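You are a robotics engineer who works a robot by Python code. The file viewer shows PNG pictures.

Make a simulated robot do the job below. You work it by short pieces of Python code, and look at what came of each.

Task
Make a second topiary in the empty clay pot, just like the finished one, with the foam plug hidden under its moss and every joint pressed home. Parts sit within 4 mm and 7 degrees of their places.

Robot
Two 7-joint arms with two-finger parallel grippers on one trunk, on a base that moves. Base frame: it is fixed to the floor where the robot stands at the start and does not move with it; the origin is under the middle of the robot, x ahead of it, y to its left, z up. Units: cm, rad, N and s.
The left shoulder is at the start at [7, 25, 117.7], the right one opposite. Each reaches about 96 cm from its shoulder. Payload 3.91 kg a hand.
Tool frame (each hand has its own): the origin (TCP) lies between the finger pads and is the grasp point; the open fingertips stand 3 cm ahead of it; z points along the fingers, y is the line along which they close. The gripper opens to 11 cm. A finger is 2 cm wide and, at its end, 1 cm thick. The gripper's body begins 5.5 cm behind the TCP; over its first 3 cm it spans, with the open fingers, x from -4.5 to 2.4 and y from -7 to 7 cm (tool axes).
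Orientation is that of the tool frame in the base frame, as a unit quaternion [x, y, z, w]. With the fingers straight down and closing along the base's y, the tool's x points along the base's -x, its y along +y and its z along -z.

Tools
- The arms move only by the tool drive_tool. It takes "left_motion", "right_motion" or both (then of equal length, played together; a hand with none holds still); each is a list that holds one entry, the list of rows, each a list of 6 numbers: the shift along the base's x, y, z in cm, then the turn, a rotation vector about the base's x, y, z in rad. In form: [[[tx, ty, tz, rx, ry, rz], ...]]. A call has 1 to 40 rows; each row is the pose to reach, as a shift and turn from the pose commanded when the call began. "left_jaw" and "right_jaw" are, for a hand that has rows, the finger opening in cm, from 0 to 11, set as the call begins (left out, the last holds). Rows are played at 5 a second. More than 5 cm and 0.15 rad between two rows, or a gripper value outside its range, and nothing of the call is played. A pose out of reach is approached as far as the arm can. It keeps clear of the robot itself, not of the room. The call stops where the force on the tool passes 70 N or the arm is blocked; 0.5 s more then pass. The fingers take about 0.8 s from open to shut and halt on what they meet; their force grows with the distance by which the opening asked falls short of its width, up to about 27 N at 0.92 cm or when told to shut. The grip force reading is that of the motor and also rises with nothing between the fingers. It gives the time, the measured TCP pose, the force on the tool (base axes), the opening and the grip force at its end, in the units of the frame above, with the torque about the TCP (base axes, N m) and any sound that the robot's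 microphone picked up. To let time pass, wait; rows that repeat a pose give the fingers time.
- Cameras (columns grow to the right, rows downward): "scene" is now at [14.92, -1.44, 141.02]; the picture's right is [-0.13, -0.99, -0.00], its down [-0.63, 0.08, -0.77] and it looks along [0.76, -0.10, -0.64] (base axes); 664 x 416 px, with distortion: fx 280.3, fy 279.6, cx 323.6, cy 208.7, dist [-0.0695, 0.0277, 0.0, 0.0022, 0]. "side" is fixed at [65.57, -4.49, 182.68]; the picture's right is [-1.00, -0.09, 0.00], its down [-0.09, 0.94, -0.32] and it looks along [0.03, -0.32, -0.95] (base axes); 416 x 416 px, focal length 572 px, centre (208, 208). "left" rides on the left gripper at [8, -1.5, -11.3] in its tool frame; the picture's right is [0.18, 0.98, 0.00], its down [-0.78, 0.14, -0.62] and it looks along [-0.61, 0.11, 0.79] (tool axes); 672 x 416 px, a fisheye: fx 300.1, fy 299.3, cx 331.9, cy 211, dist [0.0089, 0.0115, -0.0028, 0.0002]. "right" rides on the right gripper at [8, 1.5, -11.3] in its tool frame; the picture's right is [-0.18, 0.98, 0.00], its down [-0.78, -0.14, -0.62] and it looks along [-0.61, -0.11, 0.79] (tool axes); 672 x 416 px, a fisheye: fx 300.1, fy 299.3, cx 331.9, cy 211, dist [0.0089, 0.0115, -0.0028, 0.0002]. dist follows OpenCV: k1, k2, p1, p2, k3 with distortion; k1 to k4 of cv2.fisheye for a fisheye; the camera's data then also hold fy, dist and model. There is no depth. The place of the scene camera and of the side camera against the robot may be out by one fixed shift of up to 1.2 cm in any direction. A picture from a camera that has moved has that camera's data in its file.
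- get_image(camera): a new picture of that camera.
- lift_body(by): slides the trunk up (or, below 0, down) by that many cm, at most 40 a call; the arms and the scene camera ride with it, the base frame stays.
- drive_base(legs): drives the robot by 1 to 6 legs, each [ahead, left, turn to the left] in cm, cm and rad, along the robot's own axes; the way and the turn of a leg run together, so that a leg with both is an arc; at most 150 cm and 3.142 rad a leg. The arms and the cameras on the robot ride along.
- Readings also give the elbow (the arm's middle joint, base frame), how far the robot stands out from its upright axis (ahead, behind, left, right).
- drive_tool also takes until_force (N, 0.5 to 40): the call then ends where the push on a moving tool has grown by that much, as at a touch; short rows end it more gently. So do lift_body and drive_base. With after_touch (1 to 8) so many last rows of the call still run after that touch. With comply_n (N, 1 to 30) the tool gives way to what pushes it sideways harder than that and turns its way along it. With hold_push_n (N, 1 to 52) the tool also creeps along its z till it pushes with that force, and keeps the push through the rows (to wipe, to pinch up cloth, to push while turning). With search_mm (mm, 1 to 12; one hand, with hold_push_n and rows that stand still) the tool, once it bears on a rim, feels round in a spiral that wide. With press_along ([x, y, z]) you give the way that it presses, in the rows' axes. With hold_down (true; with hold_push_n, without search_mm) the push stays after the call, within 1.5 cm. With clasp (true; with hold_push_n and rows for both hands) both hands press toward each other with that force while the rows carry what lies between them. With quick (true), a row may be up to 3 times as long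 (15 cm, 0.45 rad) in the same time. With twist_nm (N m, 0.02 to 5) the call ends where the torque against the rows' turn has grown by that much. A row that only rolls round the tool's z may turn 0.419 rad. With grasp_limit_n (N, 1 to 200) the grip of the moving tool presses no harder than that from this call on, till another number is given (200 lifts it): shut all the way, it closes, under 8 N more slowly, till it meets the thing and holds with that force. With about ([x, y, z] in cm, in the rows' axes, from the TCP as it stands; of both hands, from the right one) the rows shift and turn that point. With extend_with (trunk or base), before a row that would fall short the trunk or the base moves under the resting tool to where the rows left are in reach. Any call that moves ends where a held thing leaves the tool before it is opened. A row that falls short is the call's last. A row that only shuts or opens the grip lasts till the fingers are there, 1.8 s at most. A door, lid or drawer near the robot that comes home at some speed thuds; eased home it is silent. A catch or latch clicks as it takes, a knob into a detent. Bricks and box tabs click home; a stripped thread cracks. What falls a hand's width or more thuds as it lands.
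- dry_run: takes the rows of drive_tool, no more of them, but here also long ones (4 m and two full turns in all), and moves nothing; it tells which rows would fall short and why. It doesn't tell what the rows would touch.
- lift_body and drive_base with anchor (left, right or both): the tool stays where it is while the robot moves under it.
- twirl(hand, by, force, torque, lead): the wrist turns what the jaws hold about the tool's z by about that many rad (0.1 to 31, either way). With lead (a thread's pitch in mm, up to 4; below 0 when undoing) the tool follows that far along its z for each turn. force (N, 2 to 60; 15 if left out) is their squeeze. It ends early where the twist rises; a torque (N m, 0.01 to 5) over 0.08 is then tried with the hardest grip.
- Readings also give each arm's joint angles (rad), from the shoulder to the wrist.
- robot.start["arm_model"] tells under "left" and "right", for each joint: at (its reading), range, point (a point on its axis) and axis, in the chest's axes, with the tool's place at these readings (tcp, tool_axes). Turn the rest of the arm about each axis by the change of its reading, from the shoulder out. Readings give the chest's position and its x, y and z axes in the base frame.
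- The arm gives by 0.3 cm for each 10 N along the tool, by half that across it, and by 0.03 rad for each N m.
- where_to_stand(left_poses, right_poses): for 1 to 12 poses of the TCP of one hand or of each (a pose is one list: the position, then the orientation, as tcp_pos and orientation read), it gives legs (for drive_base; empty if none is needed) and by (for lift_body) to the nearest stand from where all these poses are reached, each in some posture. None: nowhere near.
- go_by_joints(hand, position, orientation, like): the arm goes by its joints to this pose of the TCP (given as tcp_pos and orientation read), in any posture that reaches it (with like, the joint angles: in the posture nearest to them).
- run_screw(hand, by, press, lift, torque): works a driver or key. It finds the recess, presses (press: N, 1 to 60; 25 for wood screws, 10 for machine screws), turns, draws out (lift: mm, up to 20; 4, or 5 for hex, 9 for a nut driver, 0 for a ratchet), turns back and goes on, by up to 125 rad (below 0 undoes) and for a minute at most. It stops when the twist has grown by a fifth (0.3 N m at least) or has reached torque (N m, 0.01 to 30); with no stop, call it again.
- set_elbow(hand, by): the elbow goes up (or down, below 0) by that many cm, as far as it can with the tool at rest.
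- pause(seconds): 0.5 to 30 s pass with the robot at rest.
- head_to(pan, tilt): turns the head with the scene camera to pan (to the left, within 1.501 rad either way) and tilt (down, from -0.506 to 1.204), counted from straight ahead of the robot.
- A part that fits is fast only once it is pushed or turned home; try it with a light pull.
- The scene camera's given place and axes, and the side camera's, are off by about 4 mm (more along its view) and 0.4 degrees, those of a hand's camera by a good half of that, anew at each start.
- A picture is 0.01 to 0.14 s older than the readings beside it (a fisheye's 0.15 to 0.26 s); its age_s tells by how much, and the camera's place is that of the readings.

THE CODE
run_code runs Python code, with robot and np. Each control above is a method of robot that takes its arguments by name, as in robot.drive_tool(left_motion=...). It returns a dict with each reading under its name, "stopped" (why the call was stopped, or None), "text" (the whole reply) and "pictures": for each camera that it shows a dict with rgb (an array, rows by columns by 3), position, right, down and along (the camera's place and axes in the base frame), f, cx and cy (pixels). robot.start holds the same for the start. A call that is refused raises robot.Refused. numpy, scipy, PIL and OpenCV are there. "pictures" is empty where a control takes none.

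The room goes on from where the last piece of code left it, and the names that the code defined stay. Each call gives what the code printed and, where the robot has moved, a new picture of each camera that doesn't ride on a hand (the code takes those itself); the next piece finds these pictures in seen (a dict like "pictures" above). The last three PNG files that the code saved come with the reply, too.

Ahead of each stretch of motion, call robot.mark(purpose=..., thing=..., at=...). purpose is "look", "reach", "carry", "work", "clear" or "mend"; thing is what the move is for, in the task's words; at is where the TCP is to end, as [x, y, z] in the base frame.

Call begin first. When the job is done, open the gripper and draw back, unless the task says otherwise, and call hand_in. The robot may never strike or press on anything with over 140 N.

Request:
begin()

```text
The code runs in /workdir/runs/start0.
time_s: 0.0
left_tcp_pos: [49.97, 0.34, 115.51]
left_orientation: [0.0, 1.0, 0.0, 0.0]
left_wrist_force: [-0.6, 0.5, 0.1]
left_torque: [0.01, 0.04, -0.06]
left_grip_width: 11.0
left_finger_force: 0.0
left_joint angles: [1.852, 0.344, -1.454, 1.765, -1.271, 1.721, -1.681]
left_elbow: [43.79, 36.66, 128.45]
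right_tcp_pos: [38.9, -50.14, 115.52]
right_orientation: [0.0, 1.0, 0.001, -0.001]
right_wrist_force: [-0.6, -0.8, 0.1]
right_torque: [0.02, -0.03, 0.02]
right_grip_width: 10.99
right_finger_force: 0.0
right_joint angles: [0.627, 1.576, -0.133, 2.044, -1.328, 2.002, -2.616]
right_elbow: [8.49, -65.15, 118.87]
trunk travel left (down, up): [-61.2, 32.8]
robot x, y, heading: [-0.19, -0.25, -0.003]
stands out: [54.6, 29.0, 42.9, 72.2]
chest position: [0.32, -0.22, 117.7]
chest axes: [[1.0, 0.0, -0.0031], [0.0, 1.0, 0.0017], [0.0031, -0.0017, 1.0]]
head pan, tilt: [-0.127, 0.689]
at 0 s; pictures: scene, side
```

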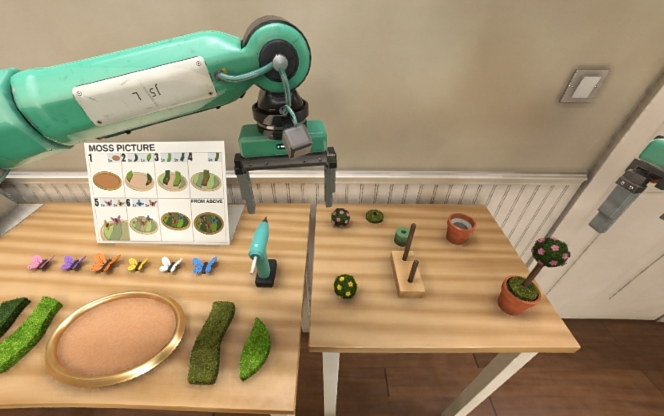

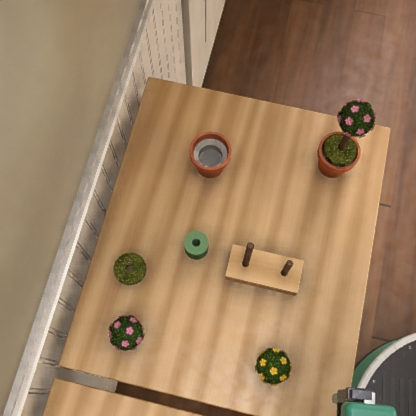

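```python
from PIL import Image
import cv2
print(robot.start.keys())
for k,v in robot.start.items():
    if k not in('pictures','text'): print(k,v)
for c,p in robot.start['pictures'].items():
    print(c,{k:v for k,v in p.items() if k!='rgb'})
def up(p,box,s,name):
    im=Image.fromarray(p['rgb'] if isinstance(p,dict) else p).crop(box)
    im=im.resize((int(im.width*s),int(im.height*s)),Image.BICUBIC); im.save(name)
P0=robot.start['pictures']
up(P0['scene'],(300,190,600,360),4,'a.png')
up(P0['side'],(80,70,400,400),3.5,'b.png')
r=robot.get_image(camera='right'); print(r.keys())
up(r['pictures']['right'],(0,0,672,416),2,'c.png')
print({k:v for k,v in r['pictures']['right'].items() if k!='rgb'})
```

```text
dict_keys(['stopped', 'text', 'time_s', 'left_tcp_pos', 'left_orientation', 'left_wrist_force', 'left_torque', 'left_grip_width', 'left_finger_force', 'left_joint angles', 'left_elbow', 'right_tcp_pos', 'right_orientation', 'right_wrist_force', 'right_torque', 'right_grip_width', 'right_finger_force', 'right_joint angles', 'right_elbow', 'trunk travel left (down, up)', 'robot x, y, heading', 'stands out', 'chest position', 'chest axes', 'head pan, tilt', 'pictures', 'arm_model'])
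stopped None
time_s 0.0
left_tcp_pos [49.97, 0.34, 115.51]
left_orientation [0.0, 1.0, 0.0, 0.0]
left_wrist_force [-0.6, 0.5, 0.1]
left_torque [0.01, 0.04, -0.06]
left_grip_width 11.0
left_finger_force 0.0
left_joint angles [1.852, 0.344, -1.454, 1.765, -1.271, 1.721, -1.681]
left_elbow [43.79, 36.66, 128.45]
right_tcp_pos [38.9, -50.14, 115.52]
right_orientation [0.0, 1.0, 0.001, -0.001]
right_wrist_force [-0.6, -0.8, 0.1]
right_torque [0.02, -0.03, 0.02]
right_grip_width 10.99
right_finger_force 0.0
right_joint angles [0.627, 1.576, -0.133, 2.044, -1.328, 2.002, -2.616]
right_elbow [8.49, -65.15, 118.87]
trunk travel left (down, up) [-61.2, 32.8]
robot x, y, heading [-0.19, -0.25, -0.003]
stands out [54.6, 29.0, 42.9, 72.2]
chest position [0.32, -0.22, 117.7]
chest axes [[1.0, 0.0, -0.0031], [0.0, 1.0, 0.0017], [0.0031, -0.0017, 1.0]]
head pan, tilt [-0.127, 0.689]
arm_model {'left': {'at': [1.85214, 0.34348, -1.45368, 1.76488, -1.2699, 1.72055, -1.68128], 'range': [[-1.15192, 2.96706], [-0.40143, 2.56563], [-2.56563, 2.56563], [0.03491, 2.51327], [-2.86234, 2.86234], [-2.00713, 2.00713], [-3.00197, 3.00197]], 'point': [[6.63, 17.64, 0.02], [6.63, 25.2, 0.01], [17.48, 29.24, 3.18], [43.36, 36.81, 10.97], [46.53, 25.48, 13.38], [49.26, 0.77, 17.22], [49.3, 0.75, 11.72]], 'axis': [[0.0, -1.0, 0.0017], [-0.2806, 0.0016, 0.9598], [-0.9038, -0.3372, -0.2636], [0.3164, -0.1116, -0.942], [-0.1085, 0.9823, -0.1528], [0.9938, 0.1107, 0.0061], [-0.0065, 0.0029, 1.0]], 'slides': [False, False, False, False, False, False, False], 'tcp': [49.38, 0.71, -1.78], 'tool_axes': [[-1.0, -0.0005, -0.0065], [-0.0005, 1.0, -0.0029], [0.0065, -0.0029, -1.0]]}, 'right': {'at': [0.62622, 1.57638, -0.13247, 2.04448, -1.32732, 2.00242, -2.61625], 'range': [[-1.15192, 2.96706], [-0.40143, 2.56563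], [-2.56563, 2.56563], [0.03491, 2.51327], [-2.86234, 2.86234], [-2.00713, 2.00713], [-3.00197, 3.00197]], 'point': [[6.63, -17.24, 0.08], [6.63, -24.8, 0.1], [6.59, -36.8, 0.17], [8.26, -64.8, 1.3], [18.34, -61.18, 6.73], [38.06, -49.7, 17.33], [38.08, -49.71, 11.83]], 'axis': [[0.0, -1.0, 0.0017], [-0.8085, -0.001, -0.5885], [-0.0033, -1.0, 0.0062], [-0.4766, 0.0071, 0.8791], [0.7838, 0.4563, 0.4213], [-0.5013, 0.8653, -0.0045], [0.0051, -0.0023, -1.0]], 'slides': [False, False, False, False, False, False, False], 'tcp': [38.15, -49.75, -1.67], 'tool_axes': [[-1.0, 0.0003, -0.0051], [0.0003, 1.0, -0.0023], [0.0051, -0.0023, -1.0]]}}
scene {'position': array([ 14.92,  -1.44, 141.02]), 'right': array([-0.1266, -0.992 , -0.0013]), 'down': array([-0.633 ,  0.0817, -0.7698]), 'along': array([ 0.7638, -0.0966, -0.6382]), 'f': 280.3, 'cx': 323.6, 'cy': 208.7, 'fy': 279.6, 'dist': array([-0.0695,  0.0277,  0.    ,  0.0022,  0.    ]), 'model': 'radial', 'age_s': 0.038}
right {'position': array([ 30.88, -48.65, 126.91]), 'right': array([1.772e-01, 9.841e-01, 6.000e-04]), 'down': array([ 0.7762, -0.1401,  0.6148]), 'along': array([ 0.6051, -0.1084, -0.7887]), 'f': 300.1, 'cx': 331.9, 'cy': 211.0, 'fy': 299.3, 'dist': array([ 0.0089,  0.0115, -0.0028,  0.0002]), 'model': 'fisheye', 'age_s': 0.206}
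left {'position': array([ 42.15,  -1.14, 126.89]), 'right': array([-1.784e-01,  9.840e-01, -9.000e-04]), 'down': array([0.775 , 0.1411, 0.616 ]), 'along': array([ 0.6063,  0.1092, -0.7877]), 'f': 300.1, 'cx': 331.9, 'cy': 211.0, 'fy': 299.3, 'dist': array([ 0.0089,  0.0115, -0.0028,  0.0002]), 'model': 'fisheye', 'age_s': 0.175}
side {'position': array([ 65.57,  -4.49, 182.68]), 'right': array([-0.9957, -0.0926,  0.    ]), 'down': array([-0.0877,  0.9428, -0.3215]), 'along': array([ 0.0298, -0.3202, -0.9469]), 'f': 571.5, 'cx': 208.0, 'cy': 208.0, 'age_s': 0.094}
dict_keys(['stopped', 'text', 'taken', 'pictures'])
{'position': array([ 30.88, -48.65, 126.91]), 'right': array([1.772e-01, 9.841e-01, 6.000e-04]), 'down': array([ 0.7762, -0.1401,  0.6148]), 'along': array([ 0.6051, -0.1084, -0.7887]), 'f': 300.1, 'cx': 331.9, 'cy': 211.0, 'fy': 299.3, 'dist': array([ 0.0089,  0.0115, -0.0028,  0.0002]), 'model': 'fisheye', 'age_s': 0.206}
at 0 s; pictures: a.png, b.png, c.png
```

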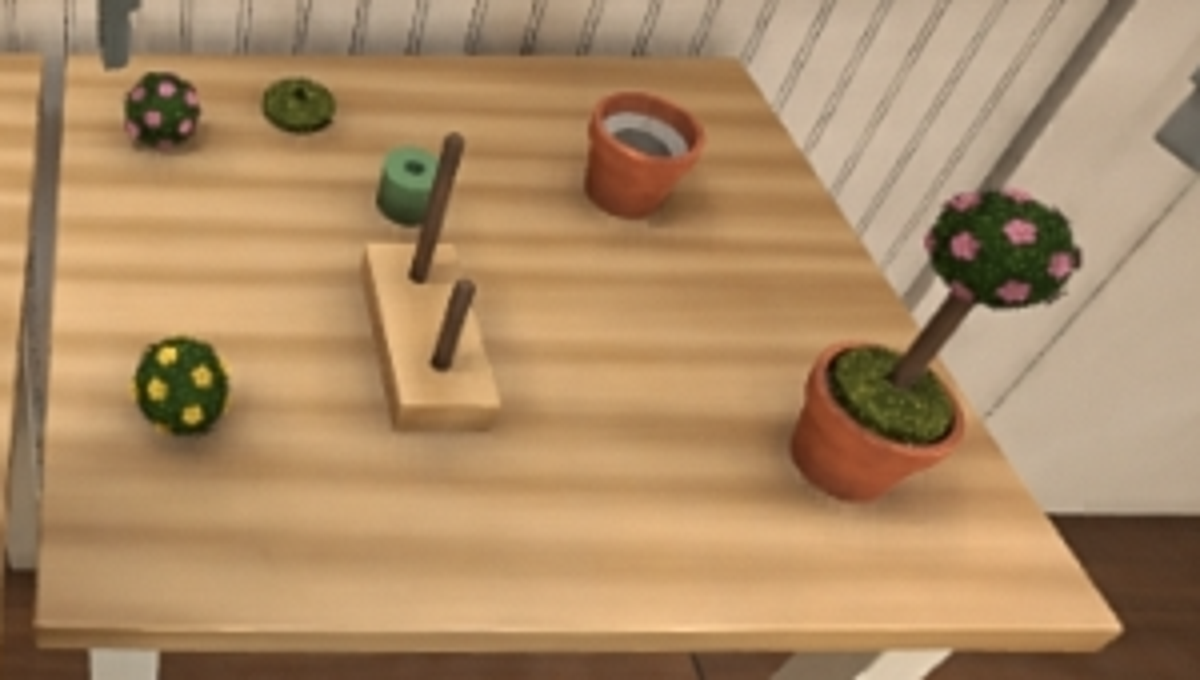

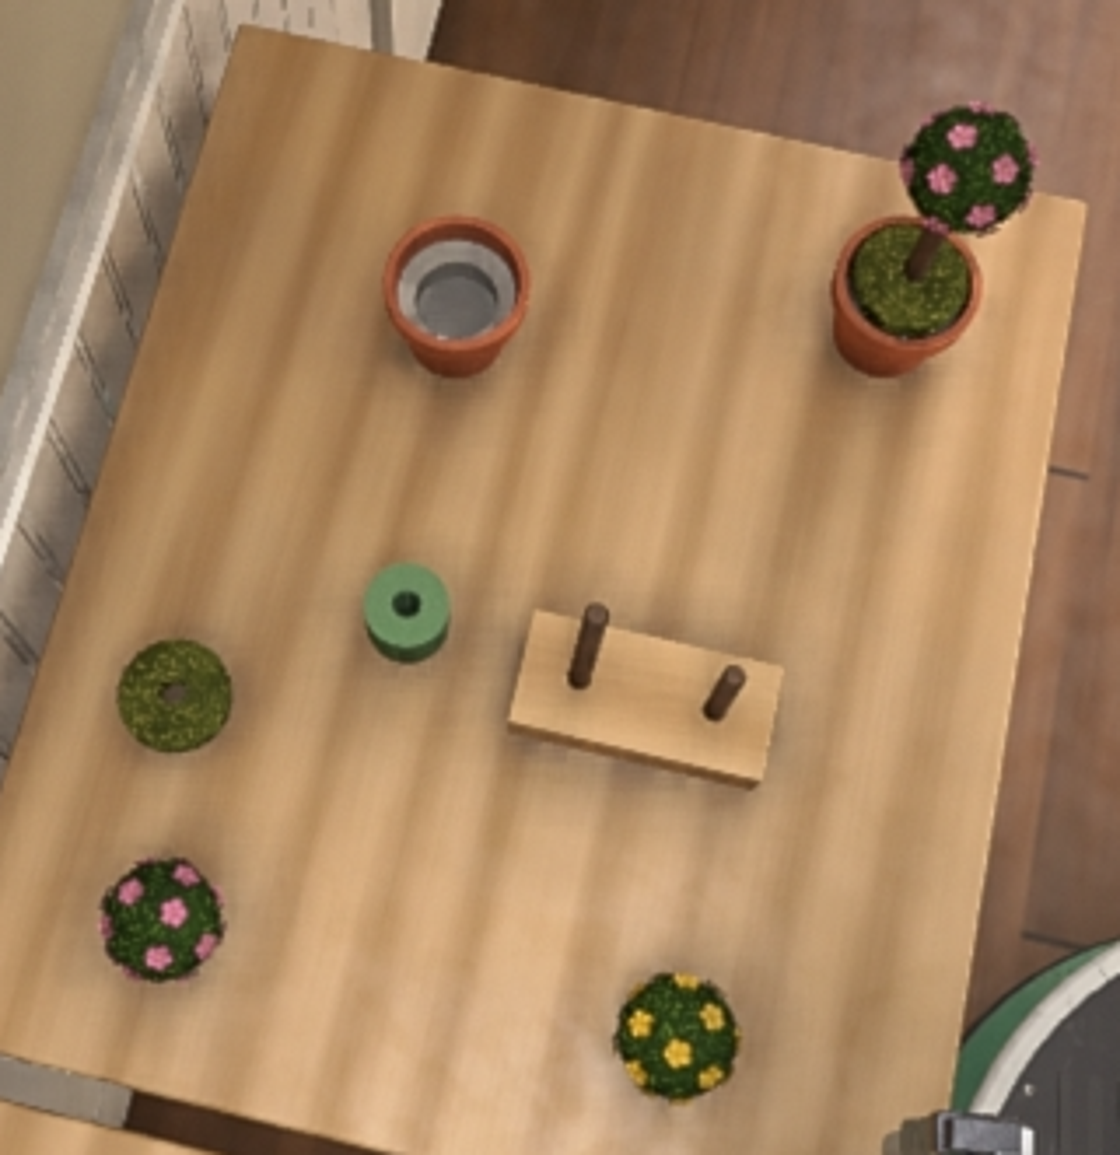

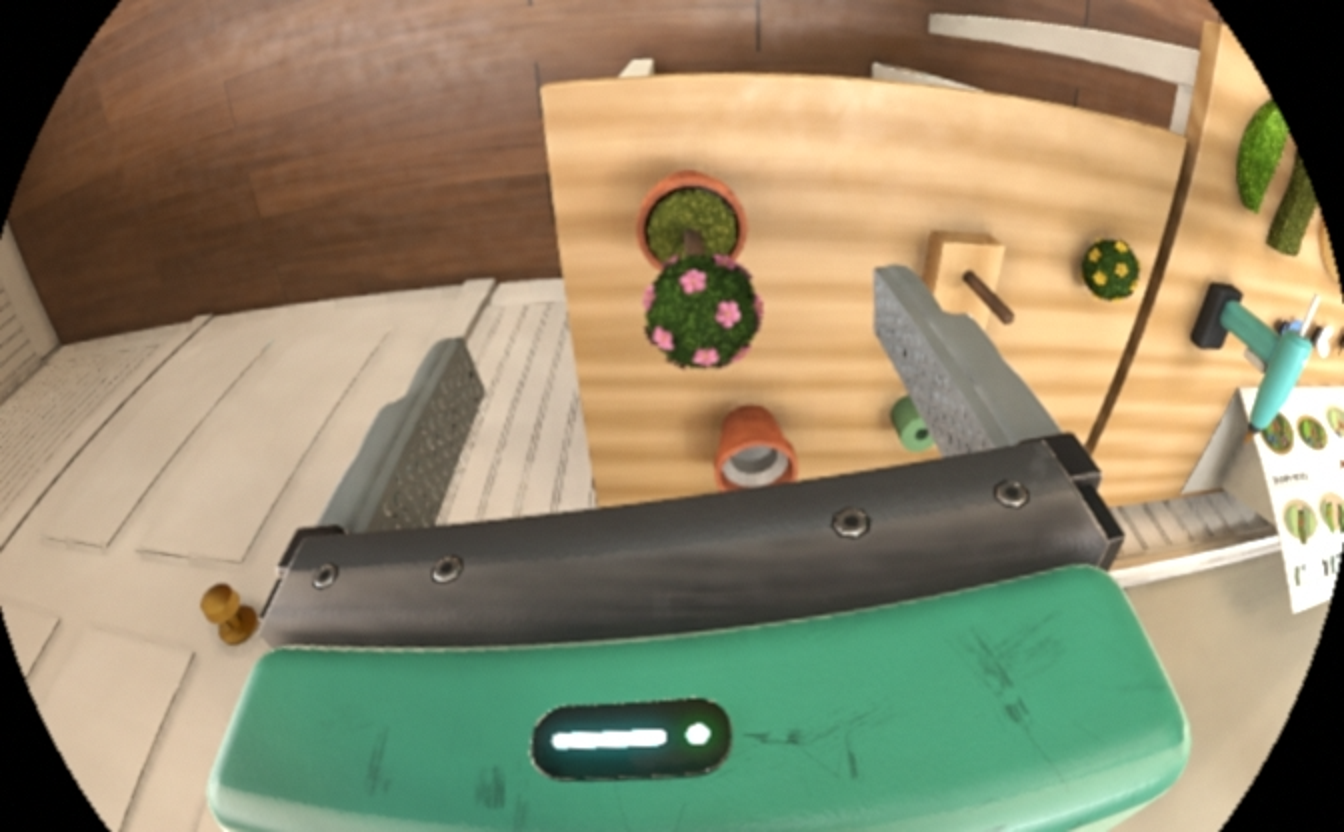

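```python
from scipy.spatial.transform import Rotation as R
from scipy.optimize import least_squares
def Kof(p): return np.array([[p['f'],0,p['cx']],[0,p.get('fy',p['f']),p['cy']],[0,0,1.]])
def Rof(p):
    M=np.array([p['right'],p['down'],p['along']],float); u,s,v=np.linalg.svd(M); return u@v
def proj(p,X):
    X=np.atleast_2d(np.array(X,float)); c=(X-np.array(p['position']))@Rof(p).T
    m=p.get('model')
    if m=='fisheye':
        r=np.hypot(c[:,0],c[:,1])+1e-12; th=np.arctan2(r,c[:,2]); k=p['dist']
        td=th*(1+k[0]*th**2+k[1]*th**4+k[2]*th**6+k[3]*th**8)
        x=td*c[:,0]/r; y=td*c[:,1]/r
    else:
        x=c[:,0]/c[:,2]; y=c[:,1]/c[:,2]
        if m=='radial':
            k1,k2,p1,p2,k3=p['dist']; r2=x*x+y*y; s=1+k1*r2+k2*r2**2+k3*r2**3
            x,y=x*s+2*p1*x*y+p2*(r2+2*x*x), y*s+p1*(r2+2*y*y)+2*p2*x*y
    return np.c_[x*p['f']+p['cx'], y*p.get('fy',p['f'])+p['cy']]
def ray(p,uv):
    uv=np.array(uv,float).reshape(1,1,2); m=p.get('model'); K=Kof(p)
    if m=='fisheye': n=cv2.fisheye.undistortPoints(uv,K,np.array(p['dist'],float))[0,0]
    elif m=='radial': n=cv2.undistortPointsIter(uv,K,np.array(p['dist'],float),None,None,(3,100,1e-9))[0,0]
    else: n=(uv[0,0]-[p['cx'],p['cy']])/p['f']
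    d=Rof(p).T@np.array([n[0],n[1],1]); return np.array(p['position'],float), d/np.linalg.norm(d)
def onz(p,uv,z):
    o,d=ray(p,uv); return o+d*(z-o[2])/d[2]
def tri(*obs):
    A=np.zeros((3,3)); b=np.zeros(3); rs=[ray(p,uv) for p,uv in obs]
    for o,d in rs:
        M=np.eye(3)-np.outer(d,d); A+=M; b+=M@o
    X=np.linalg.solve(A,b)
    return X.round(2),[round(float(np.linalg.norm(np.cross(X-o,d))),2) for o,d in rs]
def snap(cam,n=4):
    ps=[robot.get_image(camera=cam)['pictures'][cam] for i in range(n)]
    p=dict(ps[-1]); p['rgb']=np.mean([q['rgb'].astype(float) for q in ps],0).round().astype(np.uint8); return p
S0={c:snap(c,6) for c in ['scene','side','left','right']}
up(S0['left'],(0,0,672,416),2,'c.png')
up(S0['scene'],(320,195,480,305),8,'a.png')
up(S0['scene'],(480,225,590,325),8,'b.png')
```

```text
at 0 s; pictures: c.png, a.png, b.png
```

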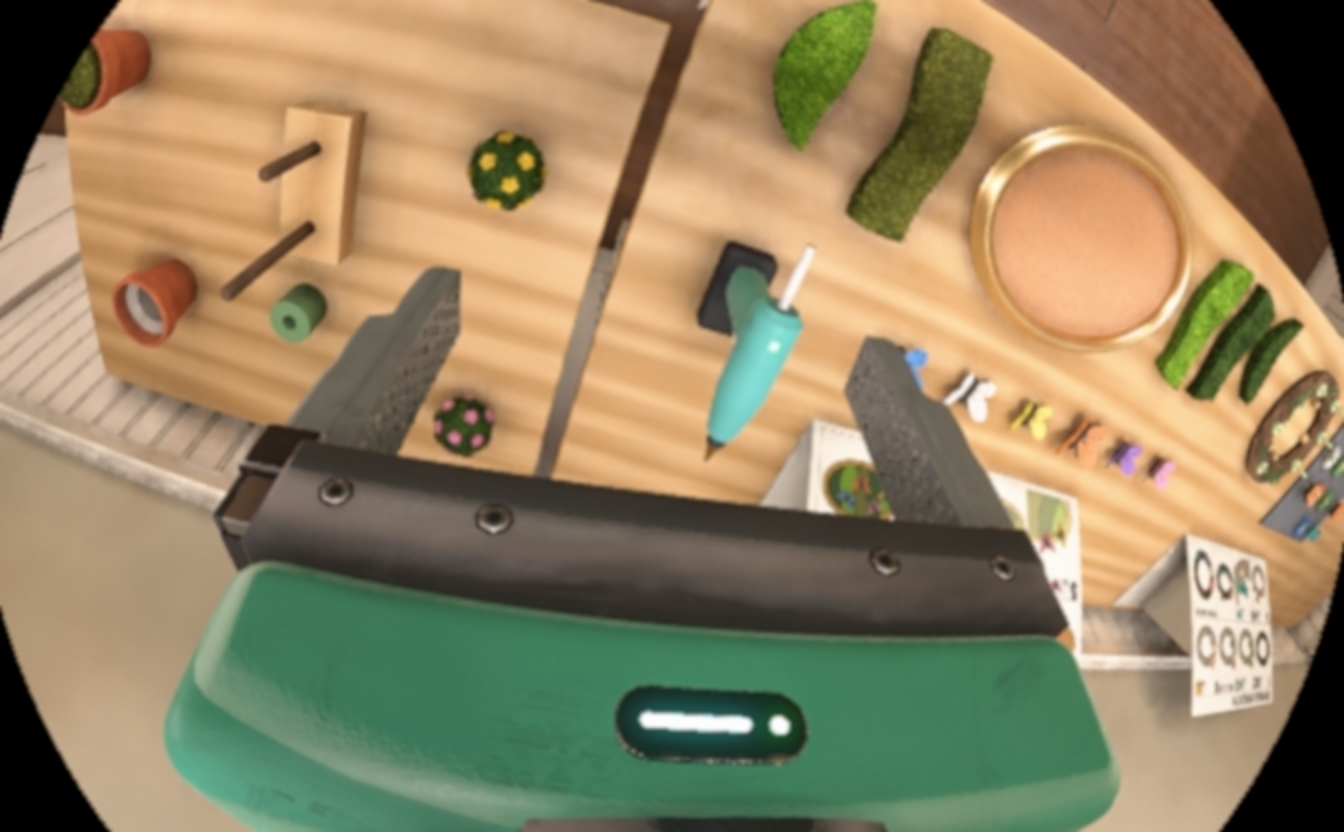

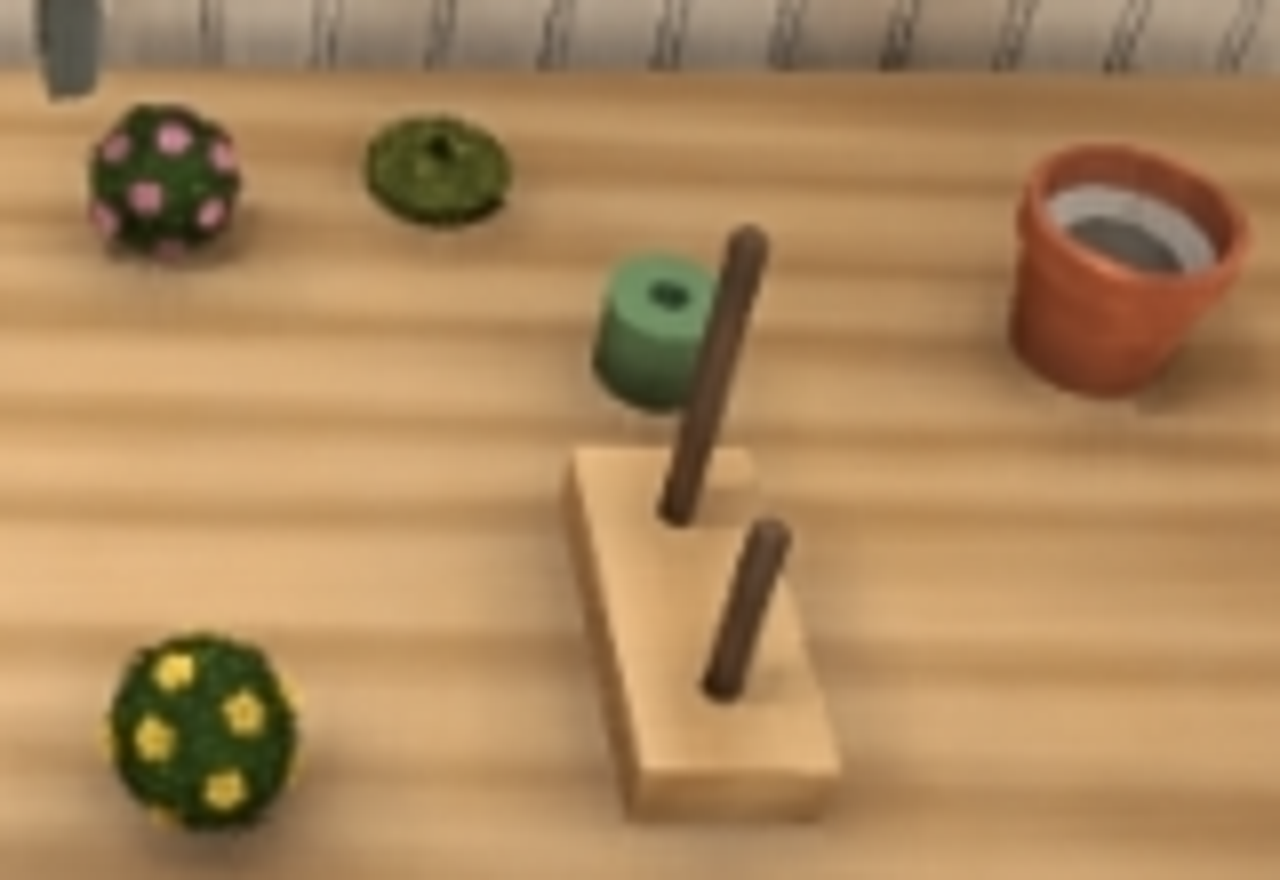

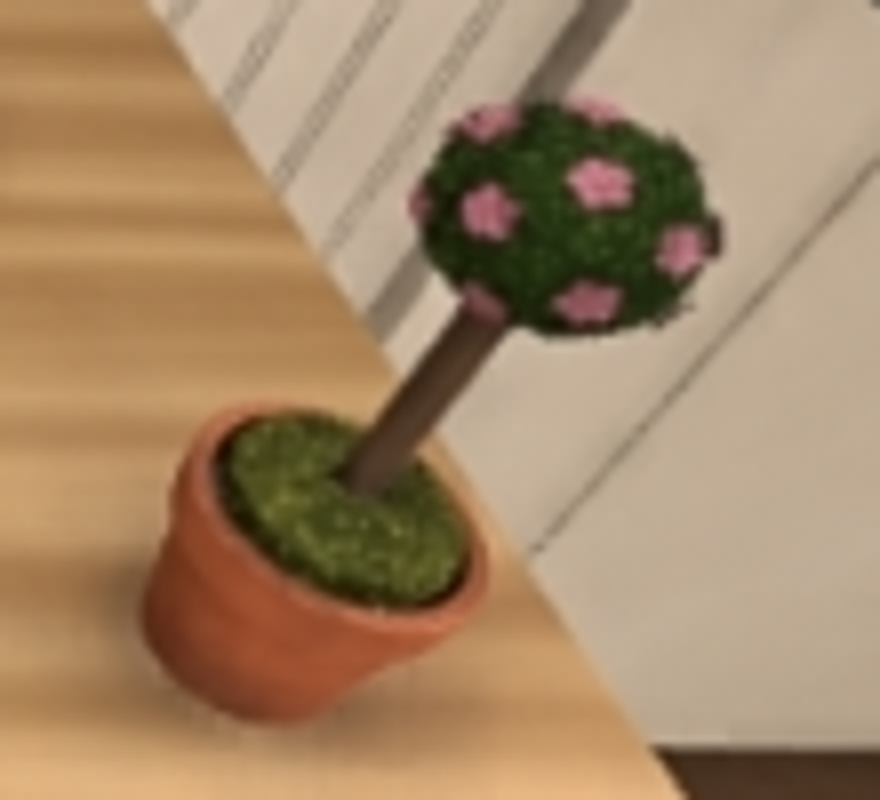

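```python
up(S0['side'],(100,220,320,390),6,'a.png')
up(S0['side'],(180,90,400,190),6,'b.png')
up(S0['left'],(20,0,300,240),5,'c.png')
```

```text
at 0 s; pictures: a.png, b.png, c.png
```

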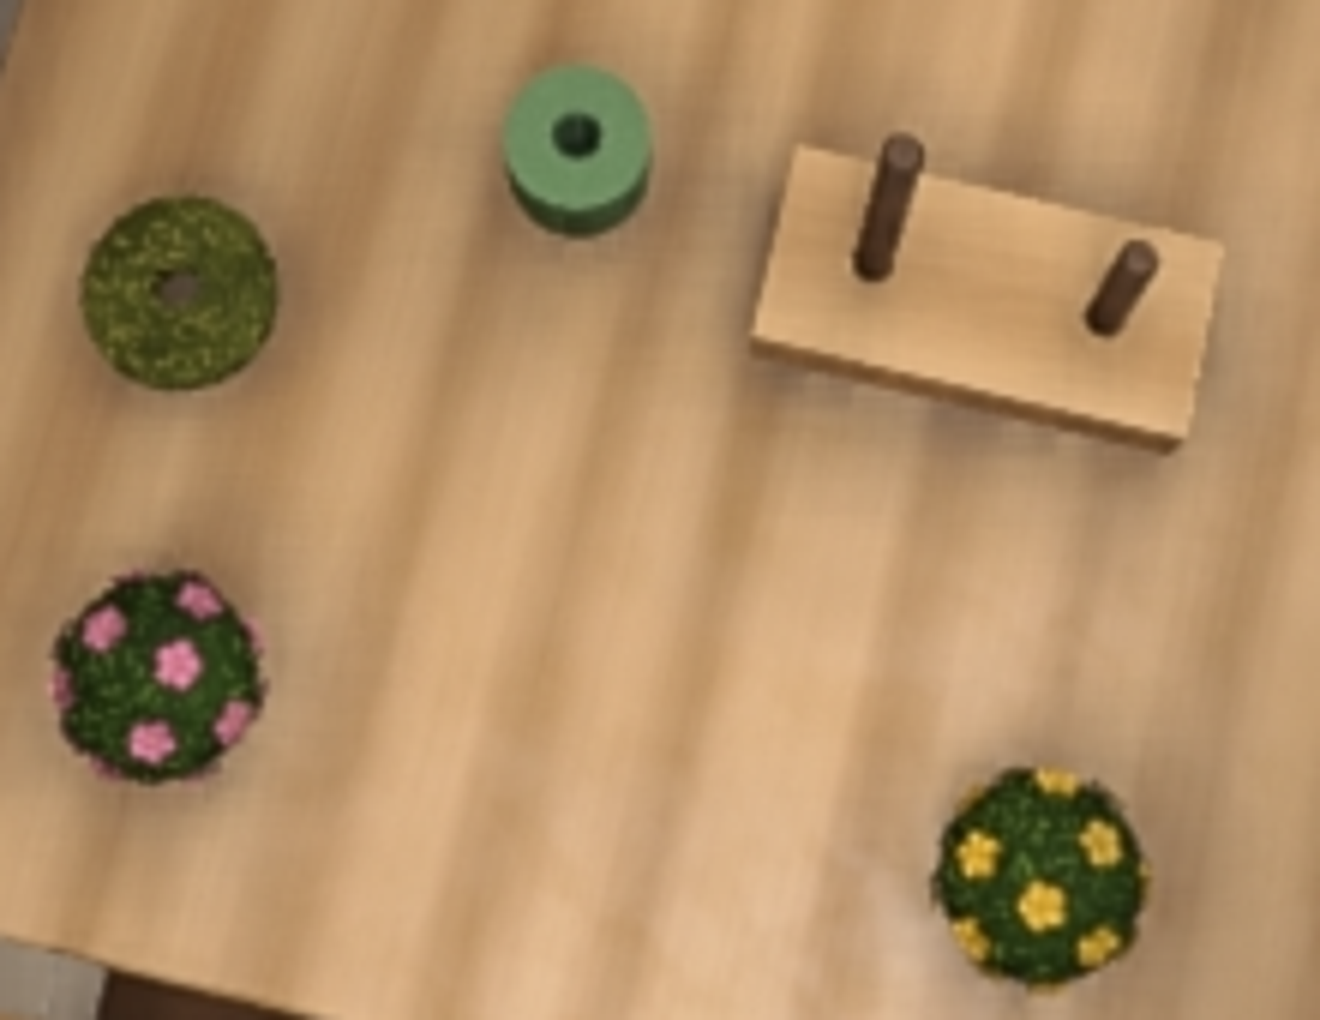

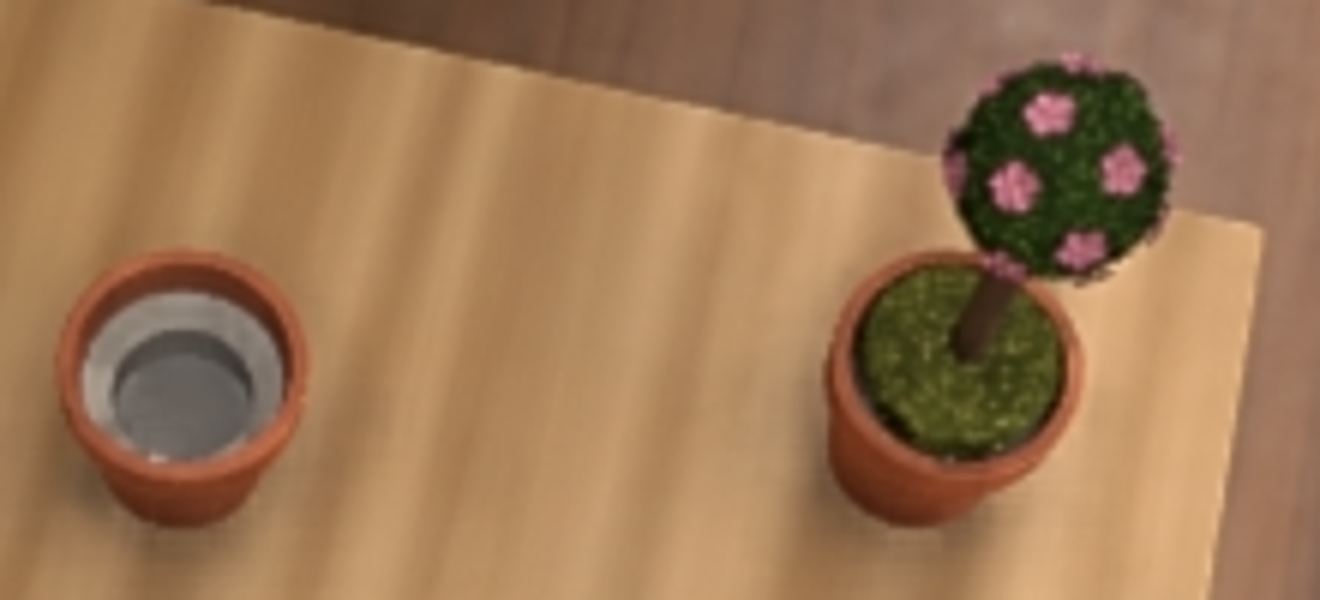

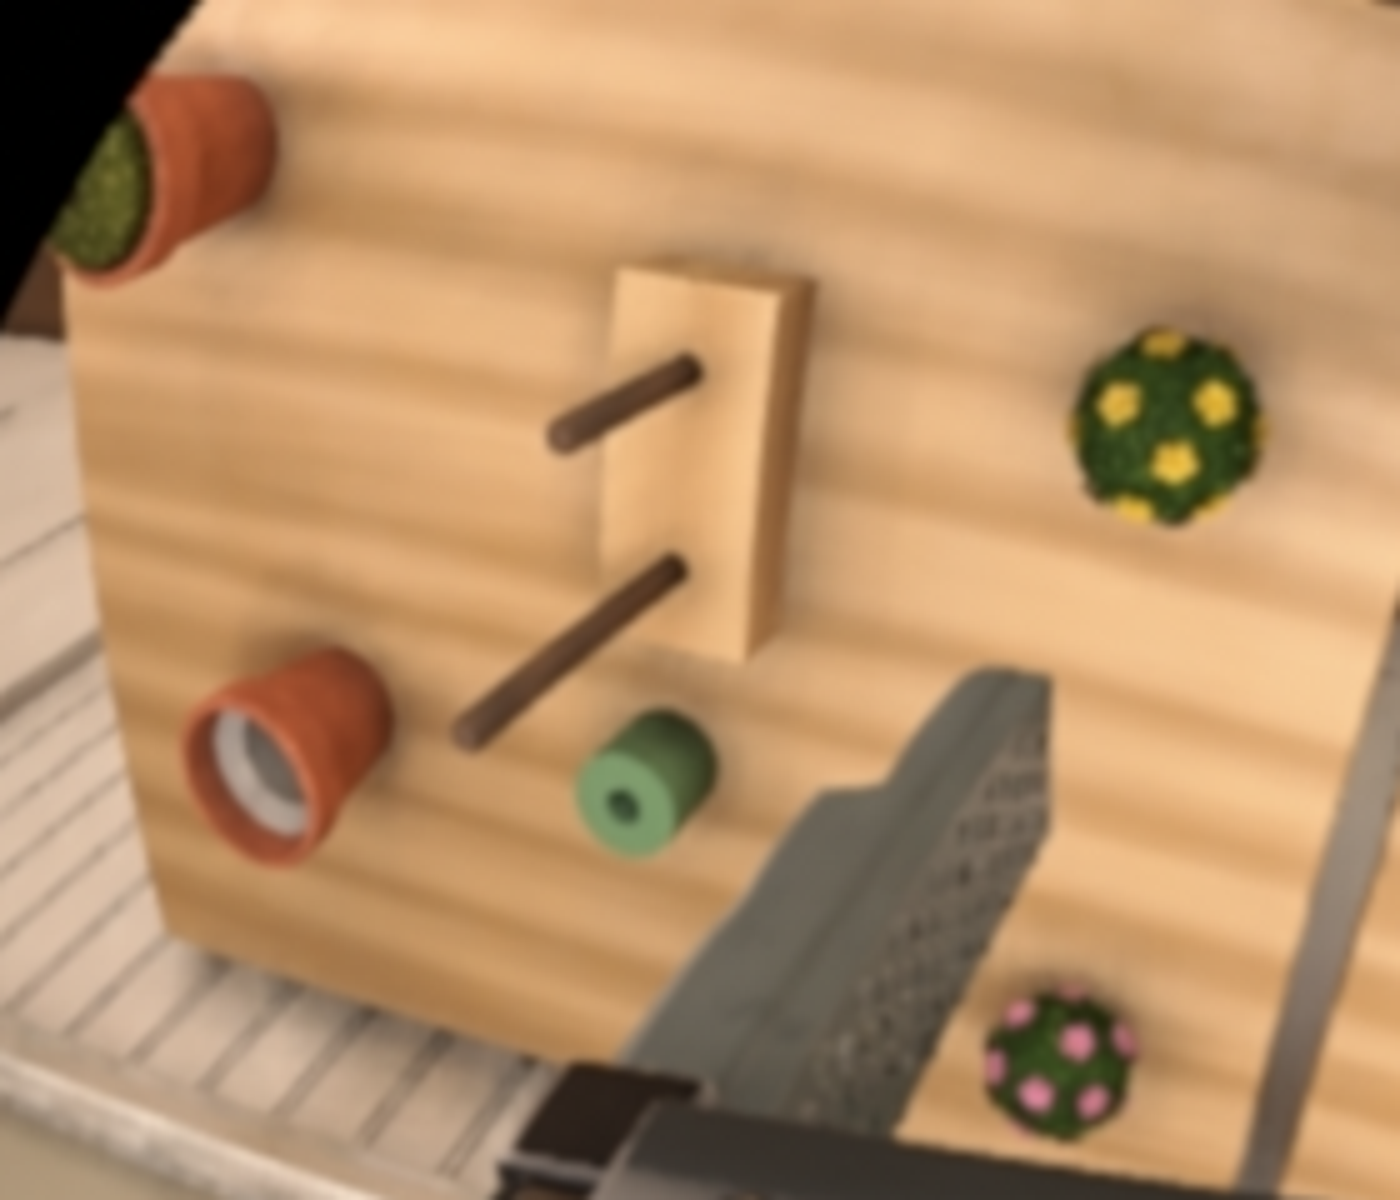

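```python
up(S0['right'],(260,20,600,260),4,'a.png')
```

```text
at 0 s; pictures: a.png
```

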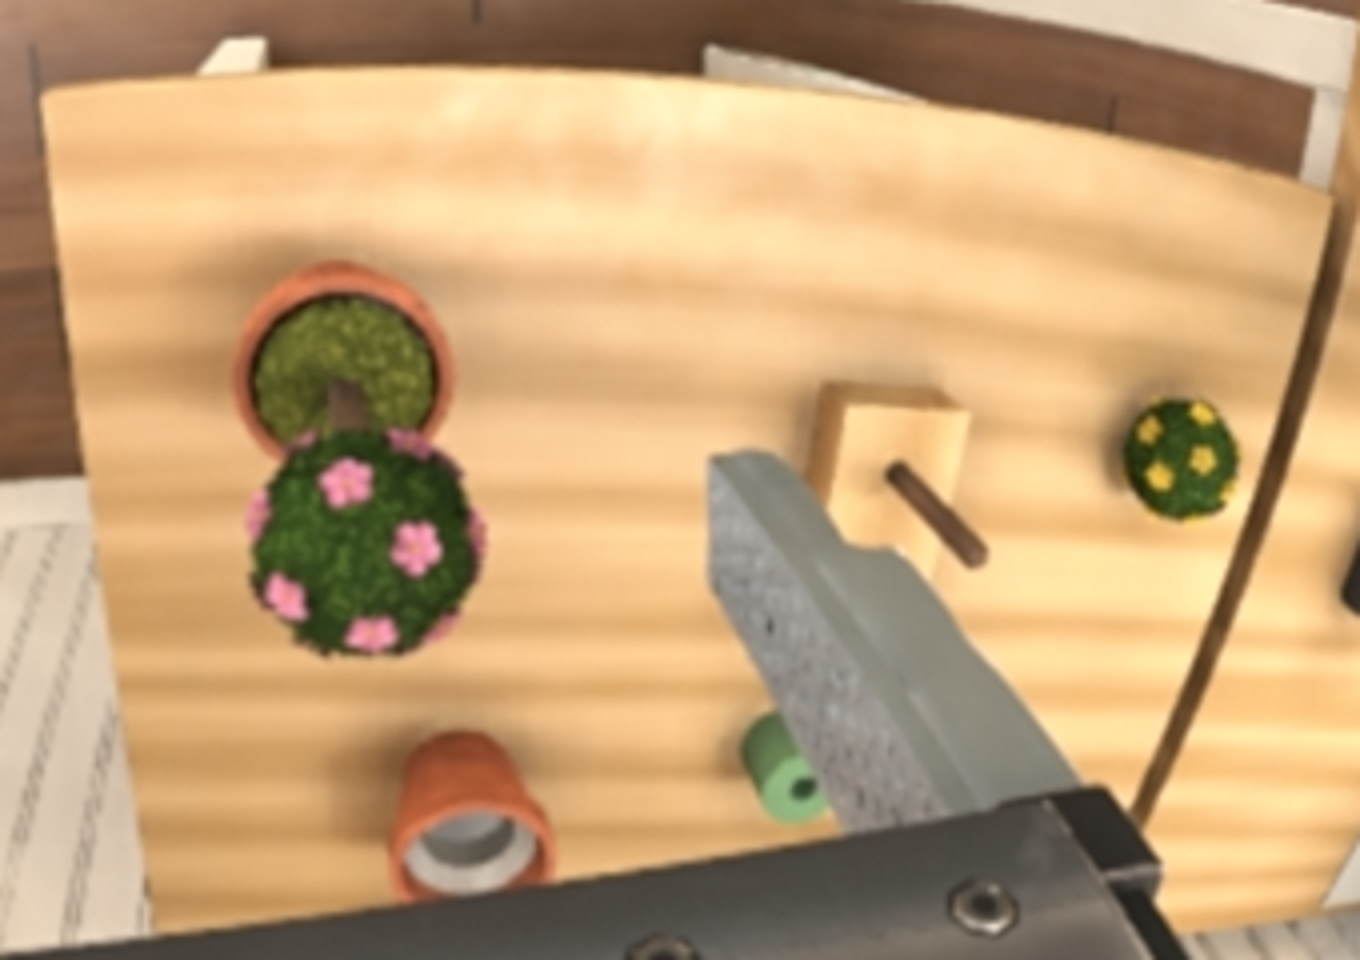

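```python
def U(box,s): return lambda u,v:(box[0]+u/s-0.5,box[1]+v/s-0.5)
sA=U((320,195),8); sB=U((480,225),8); sC=U((300,190),4)
dA=U((100,220),6); dB=U((180,90),6); dC=U((80,70),3.5)
lA=U((20,0),5); lB=U((0,0),2); rA=U((260,20),4)
obs={
'plugtop':{'scene':sA(669,295),'side':dA(577,135),'left':lA(624,805),'right':rA(803,789)},
'longtop':{'scene':sA(748,240),'side':dA(904,152),'left':lA(468,736)},
'shorttop':{'scene':sA(771,534),'side':dA(1139,258),'left':lA(563,438),'right':rA(977,556)},
'longbase':{'scene':sA(677,513),'side':dA(873,263),'left':lA(674,567)},
'shortbase':{'scene':sA(722,686),'side':dA(1104,318),'left':lA(689,370),'right':rA(897,472)},
'blk_nl':{'scene':sA(640,772),'side':dA(1186,437),'left':lA(780,292),'right':rA(968,411)},
'blk_nr':{'scene':sA(840,771),'side':dA(1224,245),'left':lA(618,267),'right':rA(846,402)},
'blk_fl':{'scene':sA(574,449),'side':dA(752,334),'left':lA(747,660)},
'blk_fr':{'scene':sA(749,449),'side':dA(799,145)},
'yellow':{'scene':sA(204,731),'side':dA(1041,877),'left':lA(1167,427),'right':rA(1181,458)},
'pink':{'scene':sA(165,181),'side':dA(160,677),'left':lA(1060,1063)},
'ball0':{'scene':sB(566,217),'side':dB(1060,170),'right':rA(366,544)},
'rim0':{'scene':sB(337,516),'side':dB(957,367),'right':rA(345,375)},
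'rim':{'scene':sA(1135,213),'side':dB(183,365),'left':lA(255,781),'right':rA(473,862)},
'tab_nr':{'scene':sC(1123,629),'side':dB(1264,229),'right':rA(42,96)},
'tab_nl':{'scene':sC(36,627),'right':rA(1333,200),'left':lB(671,23)},
'tab_fr':{'scene':sC(741,58),'side':dC(240,25),'left':lA(168,932)},
'moss':{'scene':sA(439,168),'side':dA(180,292)},
}
def adj(p,x):
    q=dict(p); q['position']=np.array(p['position'])+x[:3]
    Rm=R.from_rotvec(x[3:6]).as_matrix()
    for k in('right','down','along'): q[k]=Rm@np.array(p[k])
    return q
cams=['scene','side','left','right']; names=list(obs)
X0=np.array([tri(*[(S0[c],uv) for c,uv in obs[n].items()])[0] for n in names])
for n in names: print(n,tri(*[(S0[c],uv) for c,uv in obs[n].items()]))
sig={'scene':[.7]*3+[.006]*3,'side':[.7]*3+[.006]*3,'left':[.2]*3+[.004]*3,'right':[.2]*3+[.004]*3}
def res(x):
    C={c:adj(S0[c],x[6*i:6*i+6]) for i,c in enumerate(cams)}; X=x[24:].reshape(-1,3); r=[]
    for n,Xi in zip(names,X):
        for c,uv in obs[n].items(): r+=list((proj(C[c],Xi)[0]-uv)/0.4)
    for i,c in enumerate(cams): r+=list(x[6*i:6*i+6]/sig[c])
    d=dict(zip(names,X))
    r+=[(d['tab_nr'][2]-d['tab_nl'][2])/.05,(d['tab_nr'][2]-d['tab_fr'][2])/.05,(d['rim'][2]-d['rim0'][2])/.05,(d['pink'][2]-d['yellow'][2])/.1]
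    return np.array(r)
sol=least_squares(res,np.r_[np.zeros(24),X0.ravel()])
print(sol.cost, sol.x[:24].reshape(4,6).round(4))
C0={c:adj(S0[c],sol.x[6*i:6*i+6]) for i,c in enumerate(cams)}
OFF={c:sol.x[6*i:6*i+6] for i,c in enumerate(cams)}
PT=dict(zip(names,sol.x[24:].reshape(-1,3)))
for n in names: print(n,PT[n].round(2),{c:(proj(C0[c],PT[n])[0]-uv).round(1).tolist() for c,uv in obs[n].items()})
```

```text
plugtop (array([ 69.61, -30.89,  84.47]), [0.6, 0.68, 0.2, 0.73])
longtop (array([ 61.09, -28.73,  94.99]), [0.3, 0.11, 0.2])
shorttop (array([ 53.66, -27.12,  90.79]), [0.6, 0.66, 0.29, 0.68])
longbase (array([ 61.07, -28.8 ,  82.35]), [0.42, 0.22, 0.24])
shortbase (array([ 53.65, -27.14,  83.42]), [0.64, 0.67, 0.28, 0.67])
blk_nl (array([ 51.1, -23.8,  83.3]), [0.5, 0.67, 0.25, 0.63])
blk_nr (array([ 50.24, -29.67,  83.37]), [0.56, 0.64, 0.22, 0.65])
blk_fl (array([ 64.52, -26.32,  82.1 ]), [0.43, 0.17, 0.28])
blk_fr (array([ 63.54, -32.3 ,  82.56]), [0.34, 0.34])
yellow (array([ 54.53, -11.13,  82.94]), [0.56, 0.69, 0.24, 0.73])
pink (array([ 80.77, -14.71,  81.83]), [0.38, 0.13, 0.25])
ball0 (array([ 45.16, -49.78, 100.08]), [0.58, 0.65, 0.63])
rim0 (array([ 45.12, -49.78,  87.47]), [0.62, 0.71, 0.67])
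rim (array([ 68.71, -47.6 ,  87.11]), [0.67, 0.61, 0.29, 0.73])
tab_nr (array([ 33.84, -58.95,  80.72]), [0.62, 0.6, 0.52])
tab_nl (array([41.85, -1.09, 80.76]), [0.43, 0.11, 0.39])
tab_fr (array([ 83.67, -67.38,  79.4 ]), [0.59, 0.49, 0.16])
moss (array([ 81.94, -26.51,  80.3 ]), [0.28, 0.28])
18.720913728479285 [[ 3.063e-01  3.961e-01 -2.236e-01  5.400e-03 -1.000e-03  1.100e-03]
 [-5.028e-01  7.441e-01 -5.487e-01 -3.300e-03  2.300e-03 -1.000e-04]
 [-1.096e-01  3.030e-02  8.900e-03  1.000e-04 -2.500e-03  8.000e-04]
 [ 1.256e-01 -1.234e-01  5.410e-02 -2.000e-04 -1.400e-03 -4.400e-03]]
plugtop [ 69.48 -30.56  84.57] {'scene': [0.2, -0.2], 'side': [0.1, -0.0], 'left': [0.2, 0.2], 'right': [-0.0, -0.2]}
longtop [ 60.49 -27.75  95.85] {'scene': [0.2, -0.1], 'side': [-0.2, 0.2], 'left': [-0.1, -0.1]}
shorttop [ 53.62 -26.76  90.84] {'scene': [-0.2, -0.2], 'side': [-0.1, 0.3], 'left': [-0.3, -0.2], 'right': [-0.2, 0.0]}
longbase [ 60.47 -27.8   83.51] {'scene': [-0.0, -0.0], 'side': [0.1, -0.1], 'left': [0.1, 0.0]}
shortbase [ 53.62 -26.79  83.44] {'scene': [-0.2, 0.2], 'side': [0.0, -0.1], 'left': [-0.1, -0.1], 'right': [-0.0, 0.2]}
blk_nl [ 51.07 -23.47  83.35] {'scene': [0.4, 0.1], 'side': [0.0, 0.3], 'left': [0.0, 0.1], 'right': [-0.0, 0.0]}
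blk_nr [ 50.21 -29.33  83.4 ] {'scene': [0.2, 0.1], 'side': [-0.1, -0.1], 'left': [0.2, -0.3], 'right': [0.1, 0.4]}
blk_fl [ 63.85 -25.38  83.25] {'scene': [-0.0, 0.1], 'side': [-0.0, 0.0], 'left': [-0.1, 0.0]}
blk_fr [ 62.93 -31.21  83.41] {'scene': [-0.2, 0.0], 'side': [0.0, -0.1]}
yellow [ 54.51 -10.82  83.01] {'scene': [-0.1, 0.0], 'side': [0.1, 0.1], 'left': [0.1, -0.3], 'right': [-0.2, 0.6]}
pink [ 79.78 -14.02  83.  ] {'scene': [0.1, -0.1], 'side': [0.1, -0.1], 'left': [0.2, 0.0]}
ball0 [ 45.14 -49.4   99.9 ] {'scene': [-0.2, -0.1], 'side': [0.1, -0.2], 'right': [0.0, -0.1]}
rim0 [ 45.09 -49.41  87.21] {'scene': [-0.2, 0.3], 'side': [0.2, -0.1], 'right': [-0.1, 0.3]}
rim [ 68.53 -47.21  87.2 ] {'scene': [0.2, 0.2], 'side': [-0.2, 0.3], 'left': [-0.3, 0.1], 'right': [0.0, -0.0]}
tab_nr [ 33.82 -58.61  80.44] {'scene': [0.2, -0.0], 'side': [-0.5, -0.1], 'right': [0.1, -0.4]}
tab_nl [42.13 -0.73 80.45] {'scene': [-0.1, -0.2], 'right': [0.2, -0.8], 'left': [-0.2, 0.5]}
tab_fr [ 82.77 -65.67  80.44] {'scene': [-0.4, -0.3], 'side': [0.4, -0.3], 'left': [0.2, 0.1]}
moss [ 81.04 -25.52  81.18] {'scene': [0.0, -0.0], 'side': [-0.0, 0.0]}
at 0 s; pictures: none, as the robot has not moved
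```

```python
from PIL import ImageDraw
def circ(c,r,n=72):
    t=np.linspace(0,2*np.pi,n); return np.c_[c[0]+r*np.cos(t),c[1]+r*np.sin(t),np.full(n,c[2])]
def ov(p,box,s,curves,name=None,gain=1.0):
    im=Image.fromarray(np.clip(p['rgb']*gain,0,255).astype(np.uint8)).crop(box); im=im.resize((int(im.width*s),int(im.height*s)),Image.BICUBIC)
    d=ImageDraw.Draw(im); cols=['cyan','yellow','magenta','lime','red','white','blue']
    for i,cv in enumerate(curves):
        uv=(proj(p,cv)+0.5-np.array(box[:2]))*s
        for u,v in uv: d.ellipse([u-1,v-1,u+1,v+1],fill=cols[i%7])
    if name: im.save(name)
    return im
def cat(ims,name):
    W=sum(i.width for i in ims); H=max(i.height for i in ims); o=Image.new('RGB',(W,H)); x=0
    for i in ims: o.paste(i,(x,0)); x+=i.width
    o.save(name)
def boxat(p,X,h):
    u,v=proj(p,X)[0]; return (int(u-h),int(v-h),int(u+h),int(v+h))
def dist(p,a,b,z): return np.linalg.norm(onz(p,a,z)-onz(p,b,z))
s=C0['side']
print('plug d',dist(s,dA(502,135),dA(653,135),84.57),'hole',dist(s,dA(552,135),dA(601,135),84.57))
print('moss d',dist(s,dA(81,292),dA(279,292),81.2),'hole',dist(s,dA(156,288),dA(203,288),81.2))
print('pink d',dist(s,dA(55,677),dA(264,677),83),'yellow',dist(s,dA(936,877),dA(1146,877),83),'ball0',dist(s,dB(947,170),dB(1171,170),99.9))
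print('rim',dist(s,dB(57,365),dB(309,365),87.2),'inner',dist(s,dB(79,365),dB(289,365),87.3),'sock',dist(s,dB(112,395),dB(253,395),85))
print('stem',dist(s,dA(883,152),dA(925,152),95.8))
pc=PT['rim']
cat([ov(C0['side'],boxat(C0['side'],pc-[0,0,2],28),12,[]),ov(C0['scene'],boxat(C0['scene'],pc-[0,0,2],21),16,[])],'a.png')
cat([ov(C0['left'],boxat(C0['left'],pc-[0,0,2],28),12,[]),ov(C0['right'],boxat(C0['right'],pc-[0,0,2],28),12,[])],'b.png')
m=PT['moss']
cat([ov(C0['side'],boxat(C0['side'],m,21),16,[],gain=1.4),ov(C0['scene'],boxat(C0['scene'],m,14),24,[],gain=1.4)],'c.png')
```

```text
plug d 4.4506486537075425 hole 1.4442479951583
moss d 5.942442029194374 hole 1.4111231867635126
pink d 5.939888283731362 yellow 5.866723732565209 ball0 6.0128804577603105
rim 7.6402717024088105 inner 6.360196580772676 sock 4.360424308913019
stem 1.0941614426773985
at 0 s; pictures: a.png, b.png, c.png
```

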